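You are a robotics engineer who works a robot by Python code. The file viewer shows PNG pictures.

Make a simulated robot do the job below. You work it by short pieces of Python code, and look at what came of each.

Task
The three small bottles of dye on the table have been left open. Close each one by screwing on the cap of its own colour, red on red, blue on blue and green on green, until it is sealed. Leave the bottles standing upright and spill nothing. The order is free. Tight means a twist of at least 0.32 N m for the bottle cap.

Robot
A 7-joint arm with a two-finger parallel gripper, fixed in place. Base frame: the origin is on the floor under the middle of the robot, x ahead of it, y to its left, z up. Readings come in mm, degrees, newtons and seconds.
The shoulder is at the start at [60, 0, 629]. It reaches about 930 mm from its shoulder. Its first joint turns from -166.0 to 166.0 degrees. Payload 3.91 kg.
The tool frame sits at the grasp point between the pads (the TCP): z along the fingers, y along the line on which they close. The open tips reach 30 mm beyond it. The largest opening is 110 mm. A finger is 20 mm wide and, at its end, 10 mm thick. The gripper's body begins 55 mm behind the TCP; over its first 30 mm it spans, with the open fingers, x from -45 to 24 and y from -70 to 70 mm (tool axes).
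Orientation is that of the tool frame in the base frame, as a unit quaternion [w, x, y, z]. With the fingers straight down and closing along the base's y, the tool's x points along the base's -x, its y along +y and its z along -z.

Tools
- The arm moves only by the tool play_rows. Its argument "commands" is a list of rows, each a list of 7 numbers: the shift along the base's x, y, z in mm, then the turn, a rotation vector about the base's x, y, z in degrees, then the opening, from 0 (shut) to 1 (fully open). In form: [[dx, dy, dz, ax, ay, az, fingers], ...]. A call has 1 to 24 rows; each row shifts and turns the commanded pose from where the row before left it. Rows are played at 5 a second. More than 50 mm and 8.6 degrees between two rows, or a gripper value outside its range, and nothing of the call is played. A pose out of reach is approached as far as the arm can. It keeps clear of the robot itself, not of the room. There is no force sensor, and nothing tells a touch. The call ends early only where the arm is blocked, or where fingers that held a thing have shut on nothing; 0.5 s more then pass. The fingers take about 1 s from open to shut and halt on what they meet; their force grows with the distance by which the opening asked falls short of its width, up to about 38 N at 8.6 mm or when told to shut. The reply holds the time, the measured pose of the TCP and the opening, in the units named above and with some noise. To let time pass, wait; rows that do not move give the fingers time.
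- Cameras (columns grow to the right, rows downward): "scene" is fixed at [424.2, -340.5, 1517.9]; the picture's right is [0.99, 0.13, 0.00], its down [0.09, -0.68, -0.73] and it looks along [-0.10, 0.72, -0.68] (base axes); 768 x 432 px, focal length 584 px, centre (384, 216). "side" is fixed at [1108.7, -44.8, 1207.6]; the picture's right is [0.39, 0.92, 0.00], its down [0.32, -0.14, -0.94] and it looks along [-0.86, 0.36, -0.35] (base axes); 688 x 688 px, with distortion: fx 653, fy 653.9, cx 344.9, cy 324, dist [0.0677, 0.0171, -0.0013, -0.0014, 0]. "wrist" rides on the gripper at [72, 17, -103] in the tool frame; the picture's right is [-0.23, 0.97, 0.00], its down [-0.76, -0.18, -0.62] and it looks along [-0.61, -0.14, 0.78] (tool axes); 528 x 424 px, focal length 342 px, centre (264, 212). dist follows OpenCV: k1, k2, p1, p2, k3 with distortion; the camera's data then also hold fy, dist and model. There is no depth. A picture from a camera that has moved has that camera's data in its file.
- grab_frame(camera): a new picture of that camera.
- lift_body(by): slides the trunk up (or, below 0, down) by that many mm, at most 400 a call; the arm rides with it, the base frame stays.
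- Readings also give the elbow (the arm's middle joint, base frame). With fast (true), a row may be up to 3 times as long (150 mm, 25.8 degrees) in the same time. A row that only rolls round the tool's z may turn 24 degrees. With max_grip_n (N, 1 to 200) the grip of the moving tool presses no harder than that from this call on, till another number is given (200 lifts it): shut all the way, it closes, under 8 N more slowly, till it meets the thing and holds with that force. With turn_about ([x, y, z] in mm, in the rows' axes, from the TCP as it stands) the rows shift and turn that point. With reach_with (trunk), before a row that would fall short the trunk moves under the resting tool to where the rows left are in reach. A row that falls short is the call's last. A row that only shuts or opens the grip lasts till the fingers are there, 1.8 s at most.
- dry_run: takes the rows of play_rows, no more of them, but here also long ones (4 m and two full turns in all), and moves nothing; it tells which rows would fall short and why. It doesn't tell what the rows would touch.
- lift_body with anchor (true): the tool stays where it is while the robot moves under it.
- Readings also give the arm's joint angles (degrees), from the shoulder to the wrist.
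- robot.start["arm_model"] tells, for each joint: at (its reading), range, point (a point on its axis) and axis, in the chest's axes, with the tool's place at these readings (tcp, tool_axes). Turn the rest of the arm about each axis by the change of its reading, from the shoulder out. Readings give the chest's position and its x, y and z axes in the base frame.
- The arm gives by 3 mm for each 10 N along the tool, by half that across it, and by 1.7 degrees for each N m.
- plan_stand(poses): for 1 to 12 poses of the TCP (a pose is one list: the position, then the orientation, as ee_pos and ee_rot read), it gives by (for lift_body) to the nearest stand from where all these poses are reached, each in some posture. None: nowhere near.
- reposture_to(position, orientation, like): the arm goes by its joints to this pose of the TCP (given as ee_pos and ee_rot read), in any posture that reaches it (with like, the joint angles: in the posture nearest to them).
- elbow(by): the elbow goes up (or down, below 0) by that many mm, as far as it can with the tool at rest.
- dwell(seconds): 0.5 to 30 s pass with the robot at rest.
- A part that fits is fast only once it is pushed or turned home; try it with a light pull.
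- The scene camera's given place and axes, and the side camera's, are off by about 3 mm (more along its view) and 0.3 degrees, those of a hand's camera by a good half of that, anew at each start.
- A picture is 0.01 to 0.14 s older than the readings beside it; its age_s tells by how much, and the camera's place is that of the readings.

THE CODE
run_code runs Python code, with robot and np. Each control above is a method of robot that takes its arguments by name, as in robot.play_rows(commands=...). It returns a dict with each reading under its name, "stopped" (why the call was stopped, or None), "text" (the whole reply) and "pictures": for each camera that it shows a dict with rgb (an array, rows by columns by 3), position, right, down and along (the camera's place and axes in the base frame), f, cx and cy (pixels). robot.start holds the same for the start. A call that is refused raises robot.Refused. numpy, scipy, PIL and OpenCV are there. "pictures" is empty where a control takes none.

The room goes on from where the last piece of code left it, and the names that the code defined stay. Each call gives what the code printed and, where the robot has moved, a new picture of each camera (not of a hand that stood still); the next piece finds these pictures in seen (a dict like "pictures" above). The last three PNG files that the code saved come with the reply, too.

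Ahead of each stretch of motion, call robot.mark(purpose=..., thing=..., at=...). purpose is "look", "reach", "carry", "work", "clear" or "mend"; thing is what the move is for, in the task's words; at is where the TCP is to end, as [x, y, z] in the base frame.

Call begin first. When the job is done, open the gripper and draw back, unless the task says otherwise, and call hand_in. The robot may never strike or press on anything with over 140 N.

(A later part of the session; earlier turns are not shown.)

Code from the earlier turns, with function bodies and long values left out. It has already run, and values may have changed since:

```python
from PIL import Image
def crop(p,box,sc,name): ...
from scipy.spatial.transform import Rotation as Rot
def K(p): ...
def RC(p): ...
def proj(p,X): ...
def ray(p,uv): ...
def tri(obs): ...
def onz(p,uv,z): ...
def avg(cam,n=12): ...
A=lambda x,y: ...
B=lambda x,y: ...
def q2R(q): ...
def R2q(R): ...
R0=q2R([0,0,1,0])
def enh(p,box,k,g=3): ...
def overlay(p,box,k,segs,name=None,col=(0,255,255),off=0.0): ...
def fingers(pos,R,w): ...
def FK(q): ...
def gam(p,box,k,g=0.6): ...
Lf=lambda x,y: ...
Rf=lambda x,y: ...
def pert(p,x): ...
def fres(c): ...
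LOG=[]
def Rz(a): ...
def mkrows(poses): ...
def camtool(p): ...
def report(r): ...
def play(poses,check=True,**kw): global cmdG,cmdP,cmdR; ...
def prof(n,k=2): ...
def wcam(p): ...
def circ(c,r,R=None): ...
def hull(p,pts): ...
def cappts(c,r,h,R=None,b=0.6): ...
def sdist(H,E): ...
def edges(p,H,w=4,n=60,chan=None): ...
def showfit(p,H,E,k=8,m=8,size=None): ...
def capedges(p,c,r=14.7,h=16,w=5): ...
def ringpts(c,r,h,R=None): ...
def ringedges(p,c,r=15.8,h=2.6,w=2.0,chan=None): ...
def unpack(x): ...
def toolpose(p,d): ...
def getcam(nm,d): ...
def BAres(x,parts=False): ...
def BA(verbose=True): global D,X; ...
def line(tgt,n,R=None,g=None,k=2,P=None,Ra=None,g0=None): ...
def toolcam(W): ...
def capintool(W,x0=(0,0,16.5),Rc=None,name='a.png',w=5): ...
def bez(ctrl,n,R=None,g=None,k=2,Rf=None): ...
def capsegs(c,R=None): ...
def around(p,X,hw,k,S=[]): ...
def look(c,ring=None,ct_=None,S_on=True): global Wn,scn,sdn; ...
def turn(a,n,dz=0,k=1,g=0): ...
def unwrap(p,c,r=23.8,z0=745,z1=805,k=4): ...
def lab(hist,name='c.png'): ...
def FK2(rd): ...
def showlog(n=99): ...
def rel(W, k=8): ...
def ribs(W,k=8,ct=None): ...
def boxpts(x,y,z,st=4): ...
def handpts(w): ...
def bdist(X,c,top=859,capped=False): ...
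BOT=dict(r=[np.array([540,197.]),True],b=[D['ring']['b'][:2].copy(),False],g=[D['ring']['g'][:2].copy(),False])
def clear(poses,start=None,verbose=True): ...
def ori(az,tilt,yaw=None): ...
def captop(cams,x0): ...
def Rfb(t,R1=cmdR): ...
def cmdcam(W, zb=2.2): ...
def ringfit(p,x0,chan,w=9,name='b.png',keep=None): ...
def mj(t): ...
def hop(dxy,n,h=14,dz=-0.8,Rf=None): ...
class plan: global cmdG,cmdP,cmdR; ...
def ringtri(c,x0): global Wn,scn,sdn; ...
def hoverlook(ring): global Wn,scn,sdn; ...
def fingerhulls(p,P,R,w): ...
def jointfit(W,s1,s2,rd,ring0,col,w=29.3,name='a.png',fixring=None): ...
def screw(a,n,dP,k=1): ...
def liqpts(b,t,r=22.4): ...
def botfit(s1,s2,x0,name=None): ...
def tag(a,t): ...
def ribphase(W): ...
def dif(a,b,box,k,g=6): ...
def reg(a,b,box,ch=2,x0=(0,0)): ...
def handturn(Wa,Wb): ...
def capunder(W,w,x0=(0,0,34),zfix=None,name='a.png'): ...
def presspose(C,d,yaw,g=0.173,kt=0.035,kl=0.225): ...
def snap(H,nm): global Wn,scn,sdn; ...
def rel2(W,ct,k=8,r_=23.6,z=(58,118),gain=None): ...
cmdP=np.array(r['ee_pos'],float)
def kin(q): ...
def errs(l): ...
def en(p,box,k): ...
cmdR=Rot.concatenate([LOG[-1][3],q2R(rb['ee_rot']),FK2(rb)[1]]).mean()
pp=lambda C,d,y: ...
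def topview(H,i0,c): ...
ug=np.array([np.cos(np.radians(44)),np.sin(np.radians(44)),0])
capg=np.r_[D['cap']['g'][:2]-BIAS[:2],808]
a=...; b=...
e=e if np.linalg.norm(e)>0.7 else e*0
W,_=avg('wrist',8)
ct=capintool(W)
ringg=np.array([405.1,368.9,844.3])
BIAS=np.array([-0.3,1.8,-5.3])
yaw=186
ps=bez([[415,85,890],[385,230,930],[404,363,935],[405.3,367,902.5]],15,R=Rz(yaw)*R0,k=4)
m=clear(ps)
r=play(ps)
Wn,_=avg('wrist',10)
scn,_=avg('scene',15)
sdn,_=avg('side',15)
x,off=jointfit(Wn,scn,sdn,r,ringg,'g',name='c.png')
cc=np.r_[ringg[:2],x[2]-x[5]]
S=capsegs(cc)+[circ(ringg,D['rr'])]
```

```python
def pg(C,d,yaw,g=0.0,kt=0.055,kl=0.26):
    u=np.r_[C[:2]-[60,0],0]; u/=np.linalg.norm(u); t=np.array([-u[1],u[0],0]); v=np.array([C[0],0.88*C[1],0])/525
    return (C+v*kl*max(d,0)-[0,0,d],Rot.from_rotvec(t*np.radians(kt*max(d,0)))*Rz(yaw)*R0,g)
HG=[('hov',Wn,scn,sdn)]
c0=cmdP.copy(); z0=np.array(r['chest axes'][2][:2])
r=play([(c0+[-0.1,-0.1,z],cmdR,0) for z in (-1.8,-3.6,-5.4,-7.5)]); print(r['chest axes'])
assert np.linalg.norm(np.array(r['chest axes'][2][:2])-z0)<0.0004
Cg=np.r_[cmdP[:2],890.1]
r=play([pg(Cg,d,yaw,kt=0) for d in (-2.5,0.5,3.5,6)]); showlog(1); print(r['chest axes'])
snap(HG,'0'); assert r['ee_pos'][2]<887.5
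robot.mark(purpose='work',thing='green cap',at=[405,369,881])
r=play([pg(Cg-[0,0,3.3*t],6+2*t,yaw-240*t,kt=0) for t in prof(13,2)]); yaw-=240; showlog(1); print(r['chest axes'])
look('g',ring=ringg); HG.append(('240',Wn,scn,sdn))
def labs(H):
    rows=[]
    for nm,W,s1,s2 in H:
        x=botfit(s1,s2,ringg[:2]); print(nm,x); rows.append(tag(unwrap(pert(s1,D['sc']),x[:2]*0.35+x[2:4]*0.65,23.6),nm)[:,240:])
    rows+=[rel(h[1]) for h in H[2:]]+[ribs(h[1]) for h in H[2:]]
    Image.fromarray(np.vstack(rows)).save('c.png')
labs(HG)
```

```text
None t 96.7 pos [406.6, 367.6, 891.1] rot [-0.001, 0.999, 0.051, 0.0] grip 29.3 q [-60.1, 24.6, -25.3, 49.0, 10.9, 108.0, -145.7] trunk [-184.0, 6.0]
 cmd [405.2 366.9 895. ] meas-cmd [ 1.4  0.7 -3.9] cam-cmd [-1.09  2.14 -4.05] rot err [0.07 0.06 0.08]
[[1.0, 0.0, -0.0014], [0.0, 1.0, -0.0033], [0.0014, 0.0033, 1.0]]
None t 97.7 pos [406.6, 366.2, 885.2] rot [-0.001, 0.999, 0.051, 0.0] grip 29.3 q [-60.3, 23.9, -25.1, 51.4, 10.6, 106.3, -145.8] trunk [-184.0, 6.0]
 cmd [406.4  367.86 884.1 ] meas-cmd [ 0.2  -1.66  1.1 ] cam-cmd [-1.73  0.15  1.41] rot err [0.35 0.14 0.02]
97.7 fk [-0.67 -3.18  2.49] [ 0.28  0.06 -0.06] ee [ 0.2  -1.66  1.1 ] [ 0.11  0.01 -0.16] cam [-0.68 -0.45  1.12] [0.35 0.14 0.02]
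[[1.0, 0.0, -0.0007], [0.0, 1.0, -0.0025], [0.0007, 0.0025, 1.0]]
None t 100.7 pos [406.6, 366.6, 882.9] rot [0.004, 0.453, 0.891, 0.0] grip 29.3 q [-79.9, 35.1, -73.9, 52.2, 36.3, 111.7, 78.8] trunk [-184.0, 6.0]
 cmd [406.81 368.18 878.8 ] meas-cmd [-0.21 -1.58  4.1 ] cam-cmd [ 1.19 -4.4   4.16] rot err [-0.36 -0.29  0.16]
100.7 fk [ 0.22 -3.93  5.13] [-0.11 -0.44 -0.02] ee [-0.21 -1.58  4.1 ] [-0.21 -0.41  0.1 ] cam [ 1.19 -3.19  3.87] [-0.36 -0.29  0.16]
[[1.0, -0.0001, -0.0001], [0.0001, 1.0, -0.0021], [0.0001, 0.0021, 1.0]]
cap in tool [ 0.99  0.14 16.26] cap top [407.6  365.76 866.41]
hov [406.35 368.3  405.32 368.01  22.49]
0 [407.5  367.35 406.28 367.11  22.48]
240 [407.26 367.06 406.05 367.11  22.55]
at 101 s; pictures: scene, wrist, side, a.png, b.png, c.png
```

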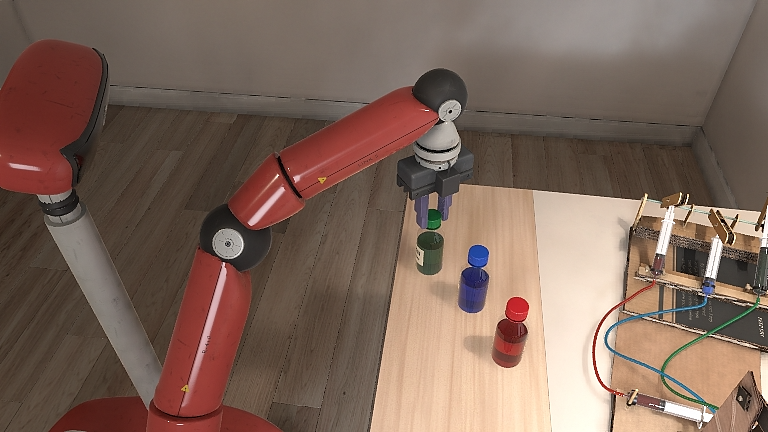

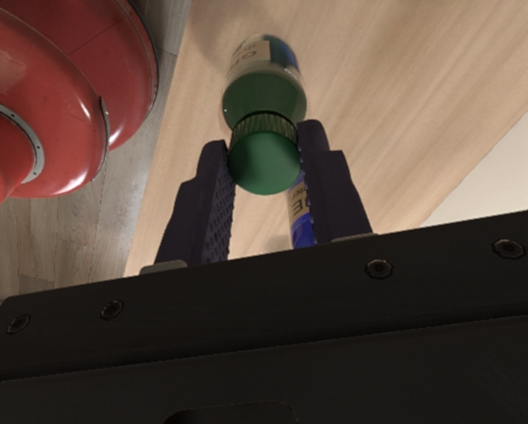

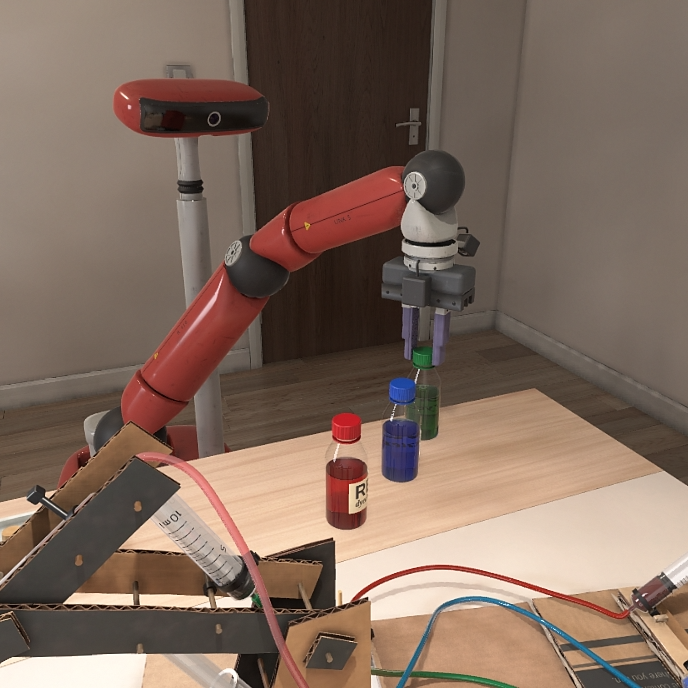

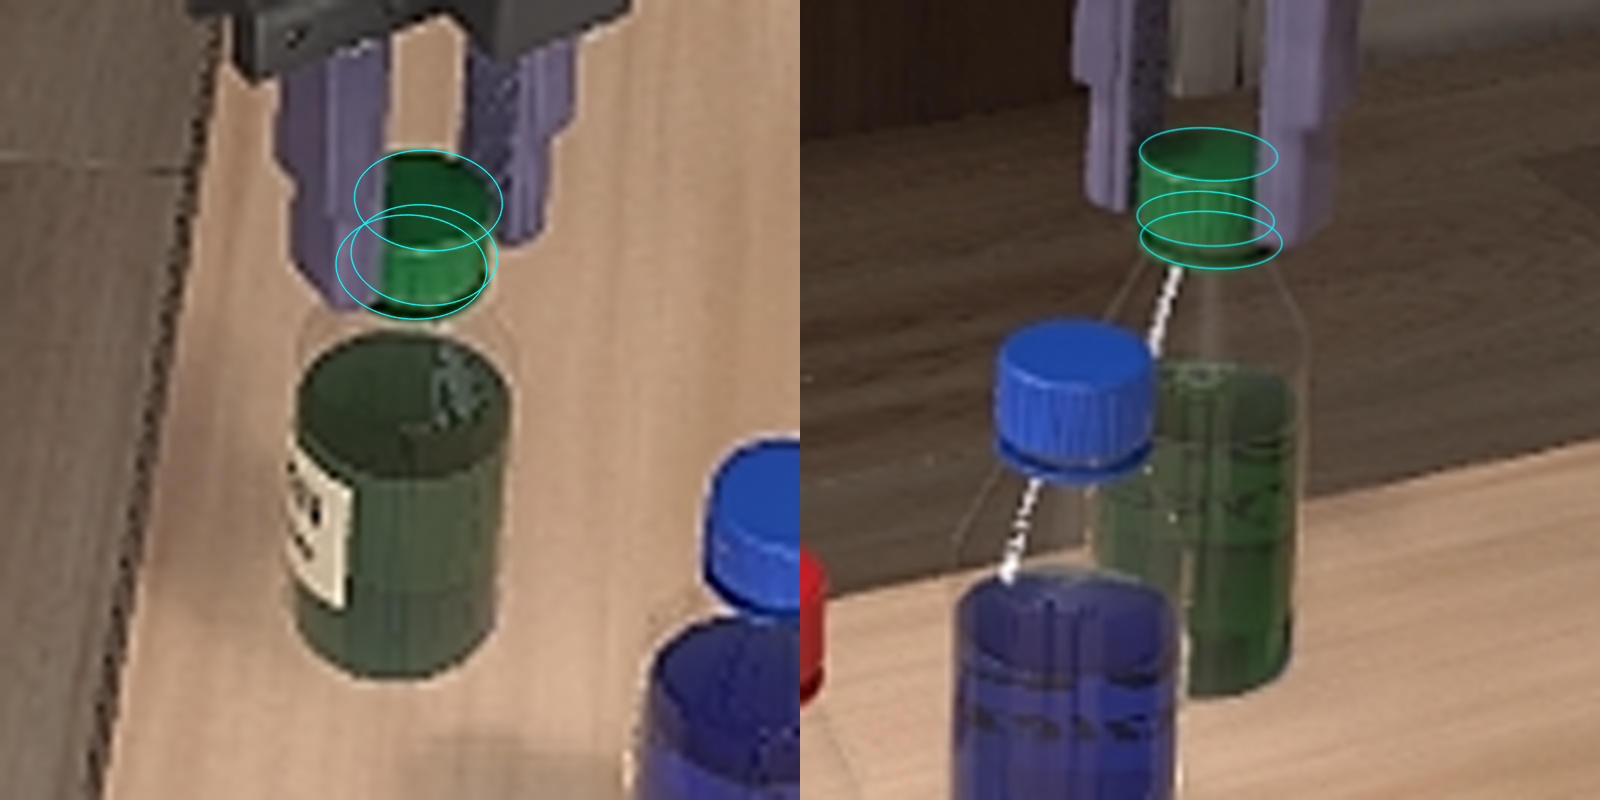

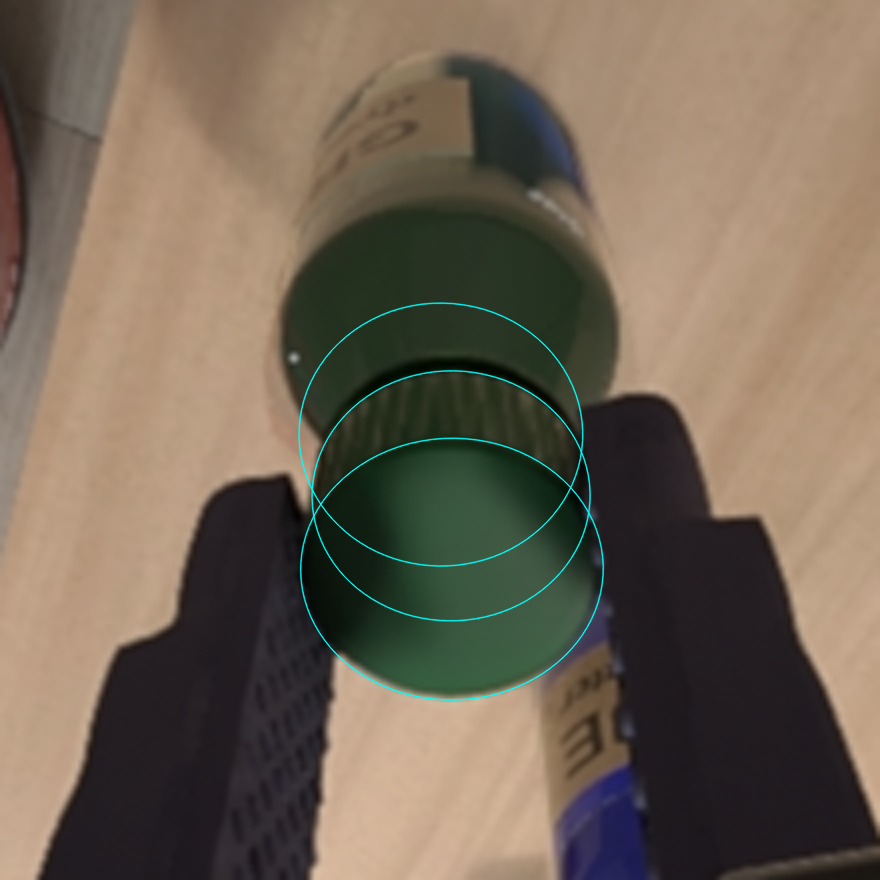

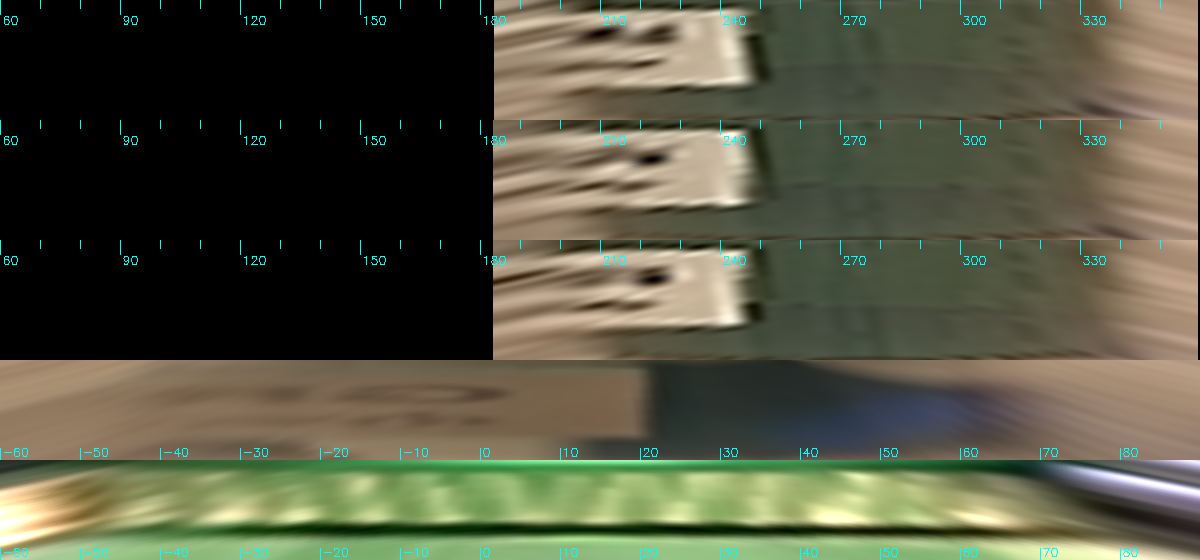

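```python
C=Cg-[0,0,3.7]
seq=((12,1),(16,3),(19,6),(21.5,10),(22.5,16),(22.5,22),(22.5,27),(22.5,31),(22.5,35),(22.5,38),(22.5,40),(22.5,41),(22.5,41),(22.5,41),(22.5,41))
poses=[pg(C,d,yaw-a) for d,a in seq]
robot.mark(purpose='work',thing='green cap',at=[float(v) for v in poses[-1][0]])
r=play(poses); yaw-=41
snap(HG,'281')
look('g',ring=ringg)
showlog(3)
labs(HG)
```

```text
None t 103.7 pos [406.6, 365.6, 881.5] rot [0.002, 0.734, 0.679, -0.005] grip 29.3 q [-78.4, 35.8, -73.0, 50.7, 36.9, 112.9, 119.5] trunk [-184.0, 6.0]
 cmd [409.72 370.5  863.9 ] meas-cmd [-3.12 -4.9  17.6 ] cam-cmd [-4.58 -6.35 18.13] rot err [ 0.33 -0.54  0.62]
cap in tool [ 0.94  0.   16.17] cap top [405.91 365.85 865.56]
97.7 fk [-0.67 -3.18  2.49] [ 0.28  0.06 -0.06] ee [ 0.2  -1.66  1.1 ] [ 0.11  0.01 -0.16] cam [-0.68 -0.45  1.12] [0.35 0.14 0.02]
100.7 fk [ 0.22 -3.93  5.13] [-0.11 -0.44 -0.02] ee [-0.21 -1.58  4.1 ] [-0.21 -0.41  0.1 ] cam [ 1.19 -3.19  3.87] [-0.36 -0.29  0.16]
103.7 fk [-3.5 -5.3 19.3] [ 0.53 -0.72  0.58] ee [-3.12 -4.9  17.6 ] [ 0.35 -0.58  0.54] cam [-3.79 -5.42 17.84] [ 0.33 -0.54  0.62]
hov [406.35 368.3  405.32 368.01  22.49]
0 [407.5  367.35 406.28 367.11  22.48]
240 [407.26 367.06 406.05 367.11  22.55]
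281 [406.14 366.92 405.46 366.95  22.65]
at 104 s; pictures: scene, wrist, side, a.png, b.png, c.png
```

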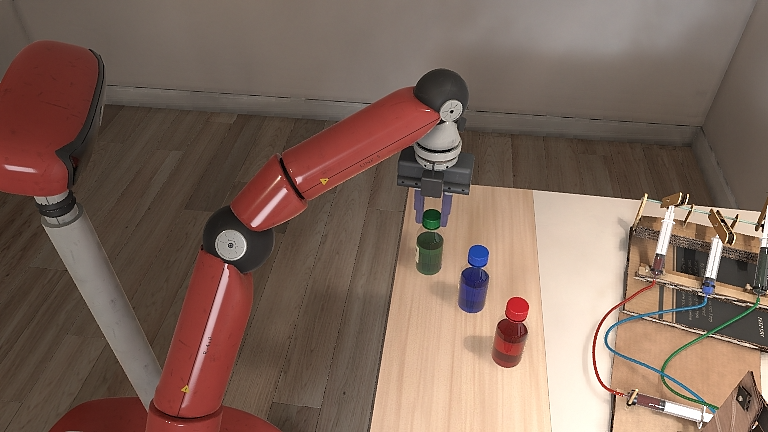

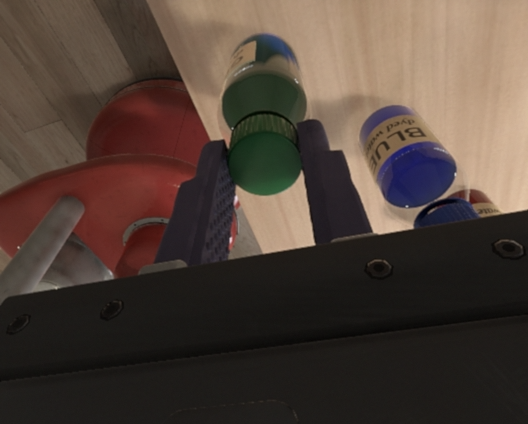

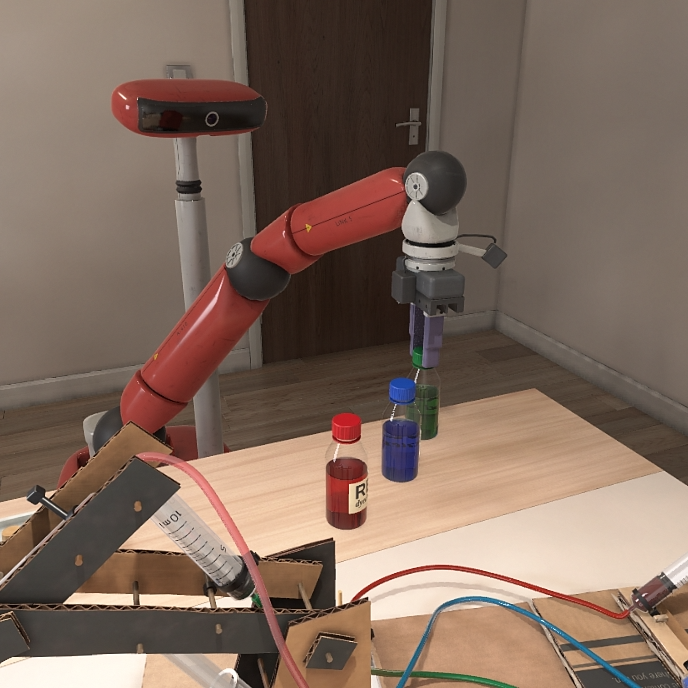

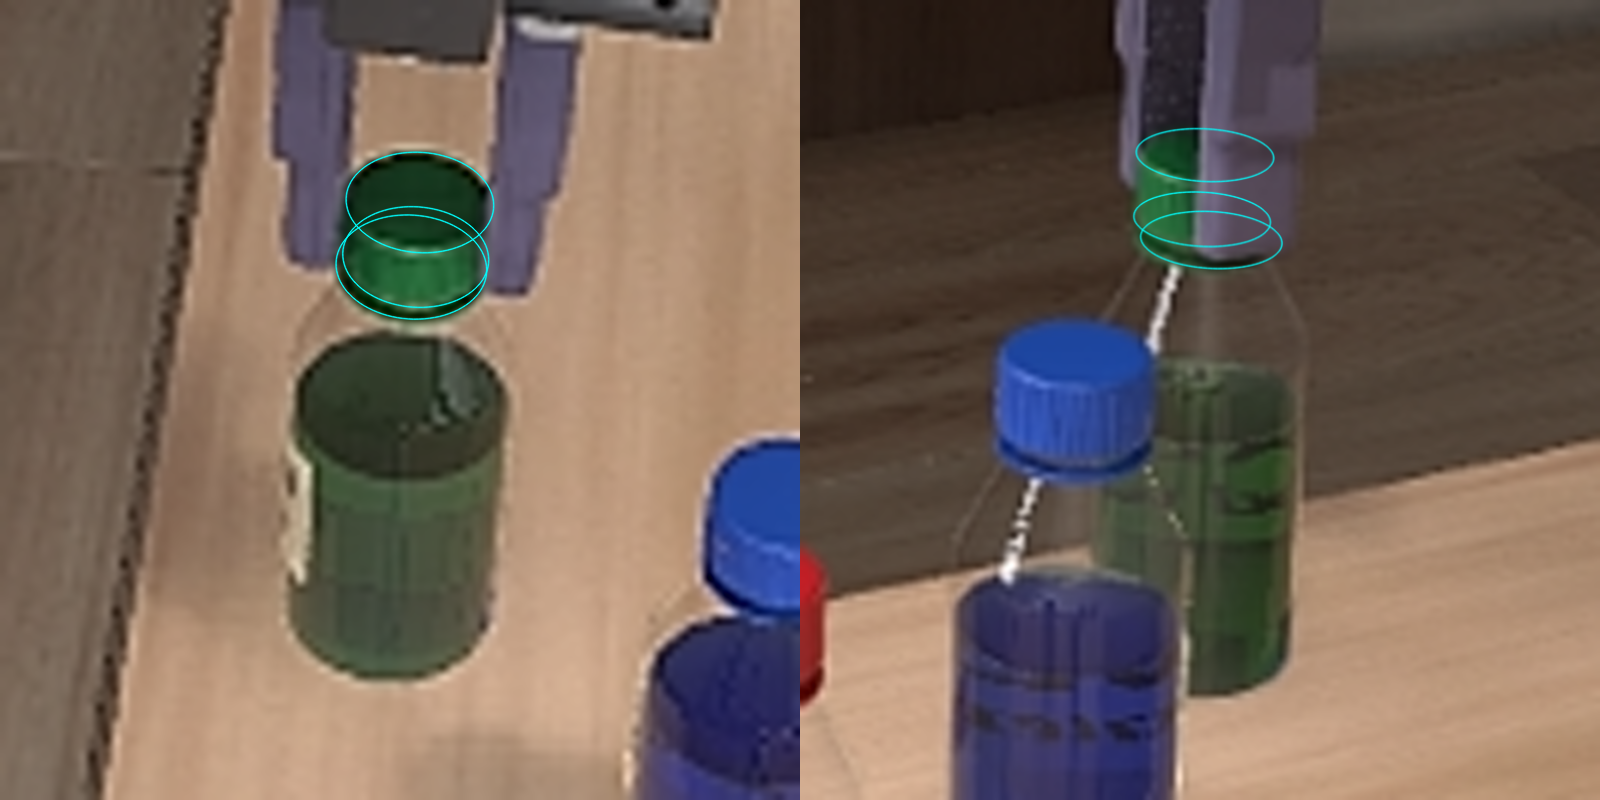

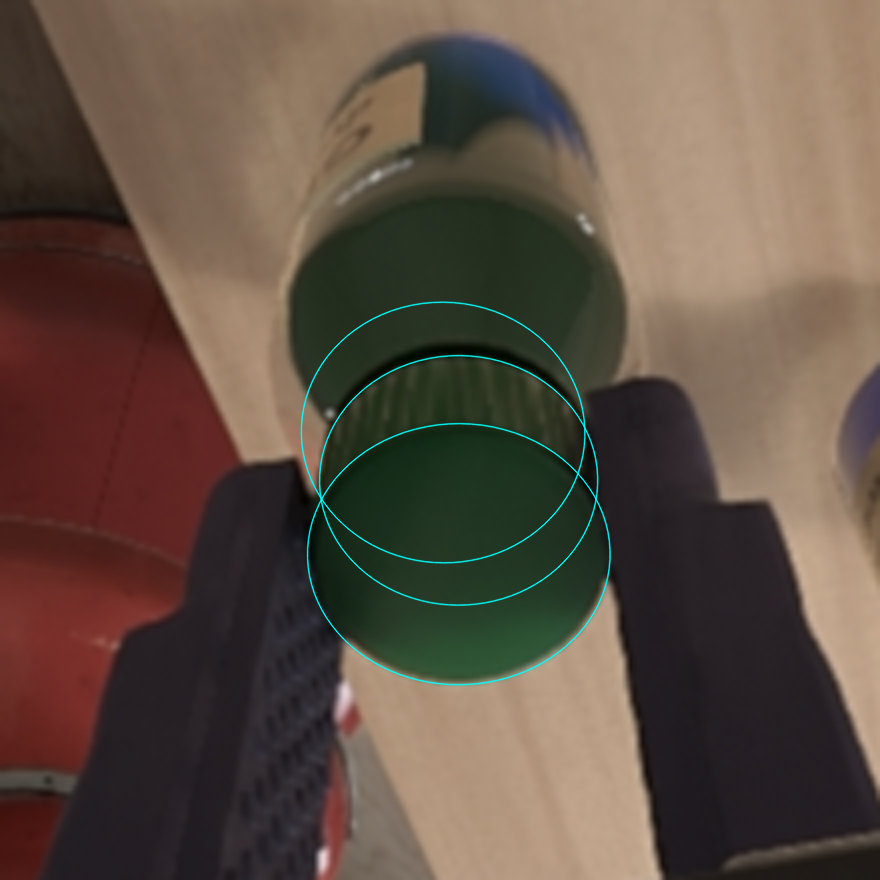

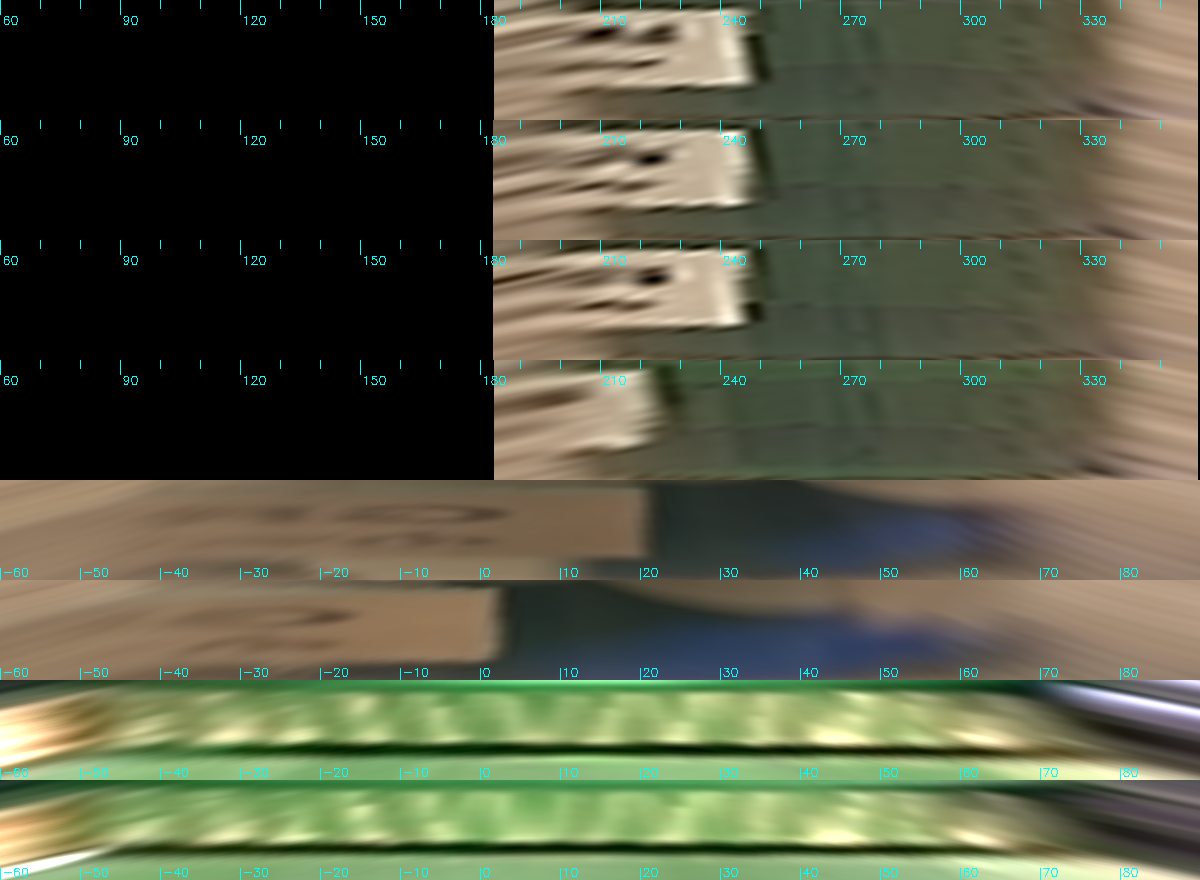

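```python
print([j['range'] for j in robot.start['arm_model']['joints']] if 'joints' in robot.start['arm_model'] else robot.start['arm_model'].keys())
C0=Cg-[0,0,4.2]
Rr=Rz(yaw)*R0
top=np.array([C0[0],C0[1],905.0])
poses=[pg(C0,d,yaw) for d in (15,7,0)]+[(C0,Rr,0.33),(C0+[0,0,1],Rr,0.37),(C0+[0,0,5],Rr,0.38),(C0+[0,0,11],Rr,0.38),(C0+[0,0,16.5],Rr,0.38),(top,Rr,0.38),(top,Rr,0.38),(top,Rr,0.173)]
robot.mark(purpose='reach',thing='green cap',at=[float(v) for v in top])
r=play(poses)
snap(HG,'top')
showlog(1)
ct=capunder(Wn,19.3,x0=(0,0,34.5)); print(ct)
print(botfit(scn,sdn,ringg[:2]))
```

```text
dict_keys(['at', 'range', 'point', 'axis', 'slides', 'tcp', 'tool_axes'])
None t 106.6 pos [406.4, 365.7, 901.7] rot [-0.003, 0.737, 0.676, -0.001] grip 19.3 q [-74.9, 33.4, -66.9, 46.0, 34.4, 115.0, 123.1] trunk [-184.0, 6.0]
 cmd [405.2 366.9 905. ] meas-cmd [ 1.2 -1.2 -3.3] cam-cmd [ 0.11 -2.22 -3.39] rot err [0.07 0.29 0.2 ]
106.6 fk [ 0.66 -3.49 -1.84] [0.28 0.12 0.  ] ee [ 1.2 -1.2 -3.3] [0.18 0.32 0.06] cam [ 0.9  -1.3  -3.67] [0.07 0.29 0.2 ]
[ 1.26  0.46 35.22]
[406.13 366.86 405.36 367.43  22.5 ]
at 107 s; pictures: scene, wrist, side, a.png
```

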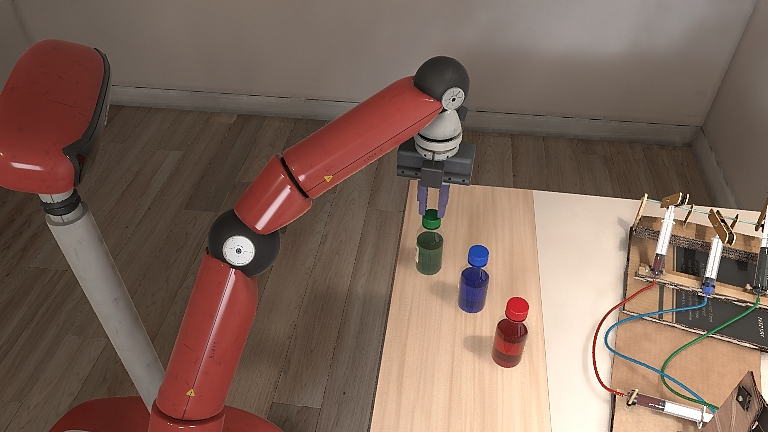

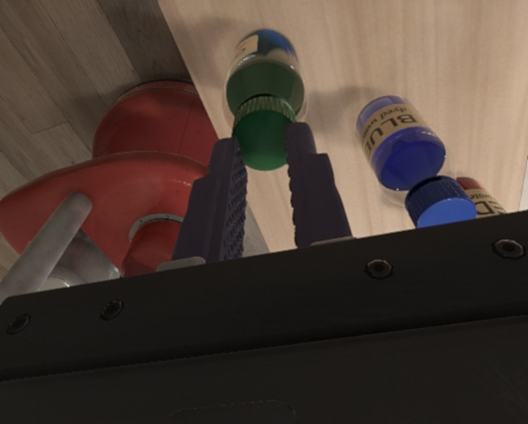

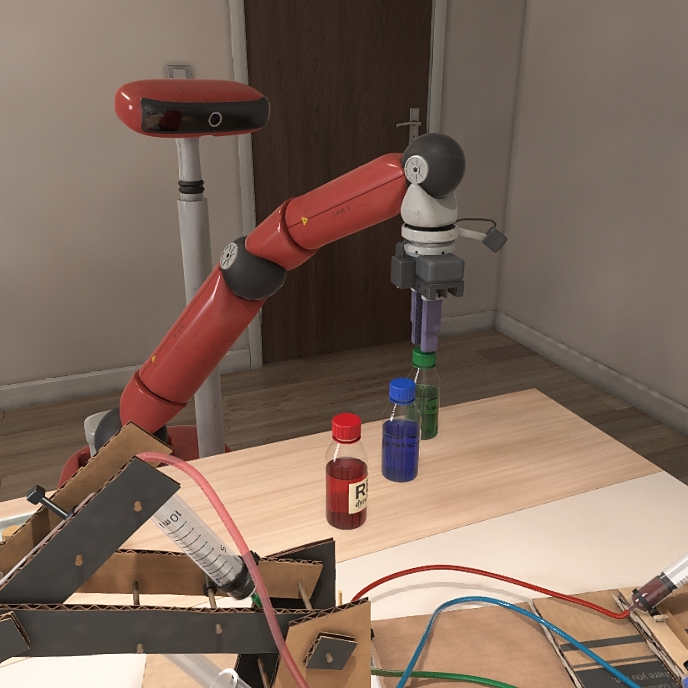

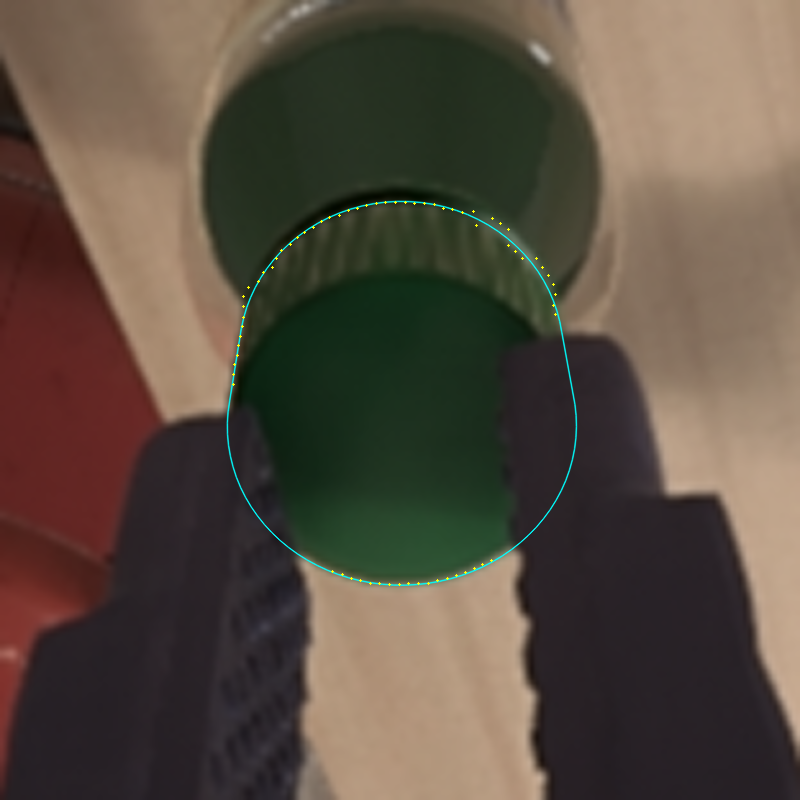

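```python
print(robot.start['arm_model']['range'])
C=cmdP+cmdR.apply(ct-[0,0,30]); print(C)
seq=((1,0),(6,0),(11,0),(16,0),(20,0),(23,1),(25,3.5),(26.5,7),(27,11),(27,15),(27,19),(27,22),(27,23),(27,23),(27,23),(27,23))
poses=[(C+[0,0,2.5],cmdR,0.173)]+[pg(C,d,yaw-a,g=0.173,kt=0.06,kl=0.27) for d,a in seq]
robot.mark(purpose='work',thing='green cap',at=[float(v) for v in poses[-1][0]])
r=play(poses); yaw-=23
snap(HG,'top2')
showlog(3)
topview(HG,len(HG)-2,ringg[:2]) if False else None
```

```text
[[-164.0, 164.0], [-84.0, 118.0], [-147.0, 147.0], [2.0, 147.0], [-164.0, 164.0], [-115.0, 115.0], [-172.0, 172.0]]
[405.77 368.12 899.78]
None t 110.1 pos [406.4, 367.6, 894.6] rot [0.001, 0.855, 0.519, -0.003] grip 19.1 q [-75.0, 35.7, -69.8, 45.9, 37.0, 115.3, 144.5] trunk [-184.0, 6.0]
 cmd [411.4  372.62 872.78] meas-cmd [-5.   -5.02 21.82] cam-cmd [-6.7 -6.9 23.3] rot err [ 0.94 -0.79  0.57]
103.7 fk [-3.5 -5.3 19.3] [ 0.53 -0.72  0.58] ee [-3.12 -4.9  17.6 ] [ 0.35 -0.58  0.54] cam [-3.79 -5.42 17.84] [ 0.33 -0.54  0.62]
106.6 fk [ 0.66 -3.49 -1.84] [0.28 0.12 0.  ] ee [ 1.2 -1.2 -3.3] [0.18 0.32 0.06] cam [ 0.9  -1.3  -3.67] [0.07 0.29 0.2 ]
110.1 fk [-5.79 -6.1  23.31] [ 1.03 -0.99  0.47] ee [-5.   -5.02 21.82] [ 0.91 -0.87  0.52] cam [-5.62 -6.36 23.01] [ 0.94 -0.79  0.57]
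at 110 s; pictures: scene, wrist, side
```

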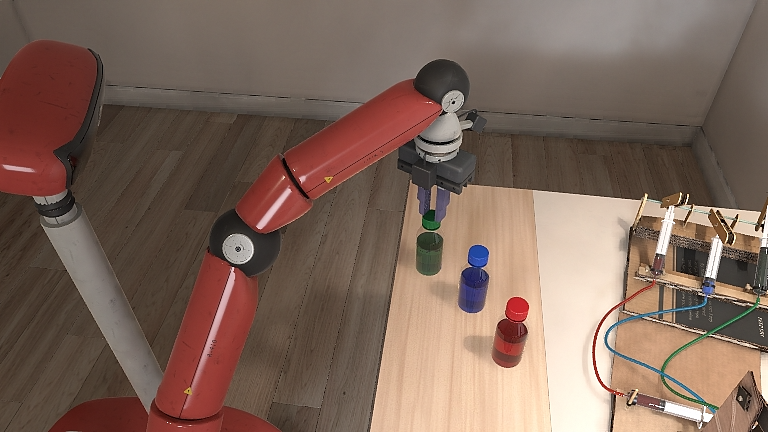

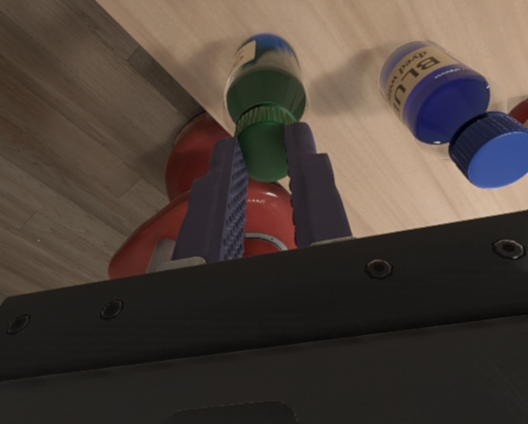

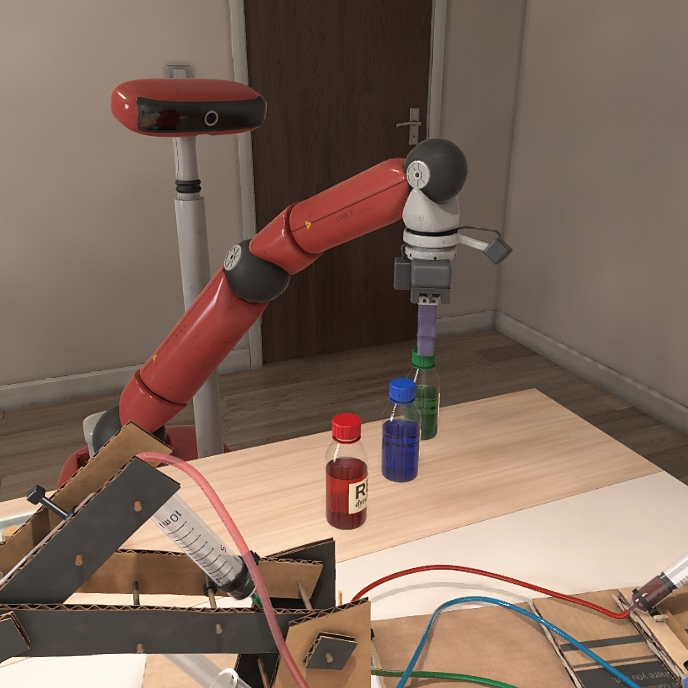

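```python
topview(HG,len(HG)-2,ringg[:2])
for cP,cR,P,R,rd in LOG[-40:]:
    Pf,Rf_=FK2(rd)
    print(rd['time_s'],'cmdz',round(cP[2],1),'dz',round(rd['ee_pos'][2]-cP[2],1),'fk',np.degrees((Rf_*cR.inv()).as_rotvec()),'ee',np.degrees((q2R(rd['ee_rot'])*cR.inv()).as_rotvec()),'cam',np.degrees((R*cR.inv()).as_rotvec()), [k for k in rd.keys()] if rd is LOG[-1][4] else '')
print(LOG[-1][4]['text'])
```

```text
[[ 1.08  0.36 35.62]
 [-1.38  0.37 29.81]]
bottle [406.02 365.38 405.24 366.24  22.59]
35.9 cmdz 805.0 dz 0.5 fk [-0.12 -0.16 -0.21] ee [-0.36 -0.07 -0.17] cam [-0.18 -0.12 -0.18] 
37.3 cmdz 770.6 dz 0.6 fk [-0.06  0.22 -0.17] ee [-0.08  0.24 -0.06] cam [-0.03  0.26  0.07] 
37.9 cmdz 770.7 dz 1.1 fk [-0.1   0.31 -0.08] ee [-0.2   0.26 -0.06] cam [-0.01  0.33 -0.04] 
40.5 cmdz 901.0 dz 1.9 fk [-0.04  0.23 -0.29] ee [-0.    0.23 -0.28] cam [ 0.08  0.27 -0.25] 
41.8 cmdz 881.5 dz 12.1 fk [ 0.56 -1.09 -0.38] ee [ 0.48 -1.02 -0.4 ] cam [ 0.59 -1.06 -0.25] 
42.7 cmdz 894.0 dz 1.8 fk [-0.01  0.25 -0.24] ee [-0.12  0.11 -0.28] cam [ 0.08  0.29 -0.22] 
43.7 cmdz 889.8 dz 1.5 fk [-0.02  0.24 -0.34] ee [-0.12  0.11 -0.28] cam [-0.03  0.32 -0.23] 
44.6 cmdz 881.5 dz 2.6 fk [-0.1  -0.01 -0.3 ] ee [-0.23 -0.   -0.28] cam [-0.06  0.22 -0.18] 
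47.6 cmdz 876.5 dz 7.0 fk [-0.18 -0.2   0.11] ee [-0.31 -0.09  0.1 ] cam [-0.43 -0.17  0.31] 
49.4 cmdz 866.5 dz 16.4 fk [ 0.05 -0.18  0.42] ee [-0.02 -0.16  0.5 ] cam [-0.12  0.09  0.59] 
50.5 cmdz 865.0 dz 17.7 fk [ 0.21 -0.27  0.34] ee [ 0.12 -0.19  0.35] cam [ 0.17 -0.13  0.51] 
52.5 cmdz 858.5 dz 22.7 fk [ 0.72 -0.7   0.74] ee [ 0.62 -0.61  0.65] cam [ 0.7  -0.47  0.77] 
53.7 cmdz 854.3 dz 25.8 fk [ 0.59 -0.71  0.94] ee [ 0.57 -0.66  0.89] cam [ 0.55 -0.54  1.01] 
54.5 cmdz 854.3 dz 25.6 fk [ 0.73 -0.73 -0.03] ee [ 0.72 -0.73 -0.04] cam [ 0.8  -0.52  0.11] 
55.5 cmdz 854.3 dz 24.4 fk [ 0.73 -0.91  0.59] ee [ 0.63 -1.02  0.84] cam [ 0.73 -0.74  0.65] 
56.1 cmdz 854.3 dz 24.4 fk [ 0.71 -0.95  0.2 ] ee [ 0.71 -0.88  0.23] cam [ 0.65 -0.76  0.29] 
59.0 cmdz 897.0 dz 1.6 fk [-0.16 -0.03 -0.2 ] ee [-0.39  0.12 -0.24] cam [-0.35  0.23 -0.14] 
60.8 cmdz 871.7 dz 24.4 fk [ 0.98 -1.31 -0.19] ee [ 1.03 -1.18 -0.24] cam [ 0.83 -1.12 -0.16] 
61.9 cmdz 859.7 dz 37.8 fk [ 2.16 -2.21 14.02] ee [ 2.12 -2.31 14.17] cam [ 2.15 -2.06 14.16] 
64.3 cmdz 873.0 dz 22.9 fk [ 0.89 -1.21  1.32] ee [ 0.78 -1.28  1.2 ] cam [ 0.77 -0.99  1.29] 
64.8 cmdz 873.0 dz 22.9 fk [ 0.85 -1.25  0.83] ee [ 0.72 -1.18  0.95] cam [ 0.72 -0.99  0.97] 
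66.4 cmdz 907.0 dz -3.7 fk [-0.07  0.3   0.02] ee [-0.17  0.3   0.02] cam [-0.18  0.56  0.11] 
68.3 cmdz 905.0 dz -3.2 fk [-0.02  0.31  0.15] ee [-0.1   0.23  0.06] cam [-0.13  0.55  0.15] 
71.5 cmdz 872.7 dz 22.7 fk [ 0.4  -1.12  0.96] ee [ 0.49 -1.16  0.88] cam [ 0.29 -0.94  1.07] 
73.3 cmdz 912.7 dz -3.7 fk [-0.16  0.28  0.2 ] ee [-0.3   0.35  0.23] cam [-0.28  0.5   0.29] 
77.8 cmdz 851.5 dz -2.2 fk [ 0.08 -0.19 -0.02] ee [-0.04 -0.17  0.05] cam [-0.09 -0.4  -0.1 ] 
79.2 cmdz 820.3 dz -3.3 fk [0.36 0.12 0.03] ee [ 0.29  0.08 -0.04] cam [ 0.14 -0.07 -0.02] 
80.6 cmdz 820.3 dz -3.6 fk [ 0.18 -0.2  -0.06] ee [ 0.04 -0.25 -0.07] cam [-0.18 -0.31 -0.11] 
84.1 cmdz 819.0 dz -1.8 fk [ 0.14 -0.21  0.08] ee [-0.04 -0.17  0.05] cam [-0.04 -0.33 -0.02] 
86.2 cmdz 864.0 dz -3.4 fk [ 0.43 -0.16 -0.03] ee [ 0.35 -0.05 -0.12] cam [ 0.15 -0.26  0.04] 
90.1 cmdz 808.0 dz -3.9 fk [ 0.01  0.12 -0.18] ee [-0.1   0.13 -0.19] cam [ 0.02  0.15 -0.11] 
91.4 cmdz 774.9 dz -4.1 fk [-0.13  0.24 -0.11] ee [-0.17  0.38 -0.19] cam [-0.1   0.31 -0.06] 
92.1 cmdz 775.2 dz -3.3 fk [ 0.09  0.36 -0.19] ee [ 0.05  0.34 -0.06] cam [ 0.21  0.23 -0.16] 
95.6 cmdz 902.5 dz -4.5 fk [ 0.04  0.01 -0.07] ee [ 0.11  0.01 -0.04] cam [0.17 0.09 0.19] 
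96.7 cmdz 895.0 dz -3.9 fk [ 0.13 -0.03 -0.02] ee [ 0.11  0.01 -0.16] cam [0.07 0.06 0.08] 
97.7 cmdz 884.1 dz 1.1 fk [ 0.28  0.06 -0.06] ee [ 0.11  0.01 -0.16] cam [0.35 0.14 0.02] 
100.7 cmdz 878.8 dz 4.1 fk [-0.11 -0.44 -0.02] ee [-0.21 -0.41  0.1 ] cam [-0.36 -0.29  0.16] 
103.7 cmdz 863.9 dz 17.6 fk [ 0.53 -0.72  0.58] ee [ 0.35 -0.58  0.54] cam [ 0.33 -0.54  0.62] 
106.6 cmdz 905.0 dz -3.3 fk [0.28 0.12 0.  ] ee [0.18 0.32 0.06] cam [0.07 0.29 0.2 ] 
110.1 cmdz 872.8 dz 21.8 fk [ 1.03 -0.99  0.47] ee [ 0.91 -0.87  0.52] cam [ 0.94 -0.79  0.57] ['stopped', 'text', 'time_s', 'ee_pos', 'ee_rot', 'grip_width', 'joint angles', 'elbow', "joints allow a turn about the tool's z of", 'trunk travel left (down, up)', 'chest position', 'chest axes']
time_s: 110.1
ee_pos: [406.4, 367.6, 894.6]
ee_rot: [0.001, 0.855, 0.519, -0.003]
grip_width: 19.1
joint angles: [-75.0, 35.7, -69.8, 45.9, 37.0, 115.3, 144.5]
elbow: [154.6, 213.3, 925.7]
joints allow a turn about the tool's z of: [30.0, -340.0]
trunk travel left (down, up): [-184.0, 6.0]
chest position: [-3.3, 0.3, 629.2]
chest axes: [[1.0, 0.0, 0.0036], [0.0, 1.0, 0.0008], [-0.0036, -0.0008, 1.0]]
at 110 s; pictures: a.png, c.png, b.png
```

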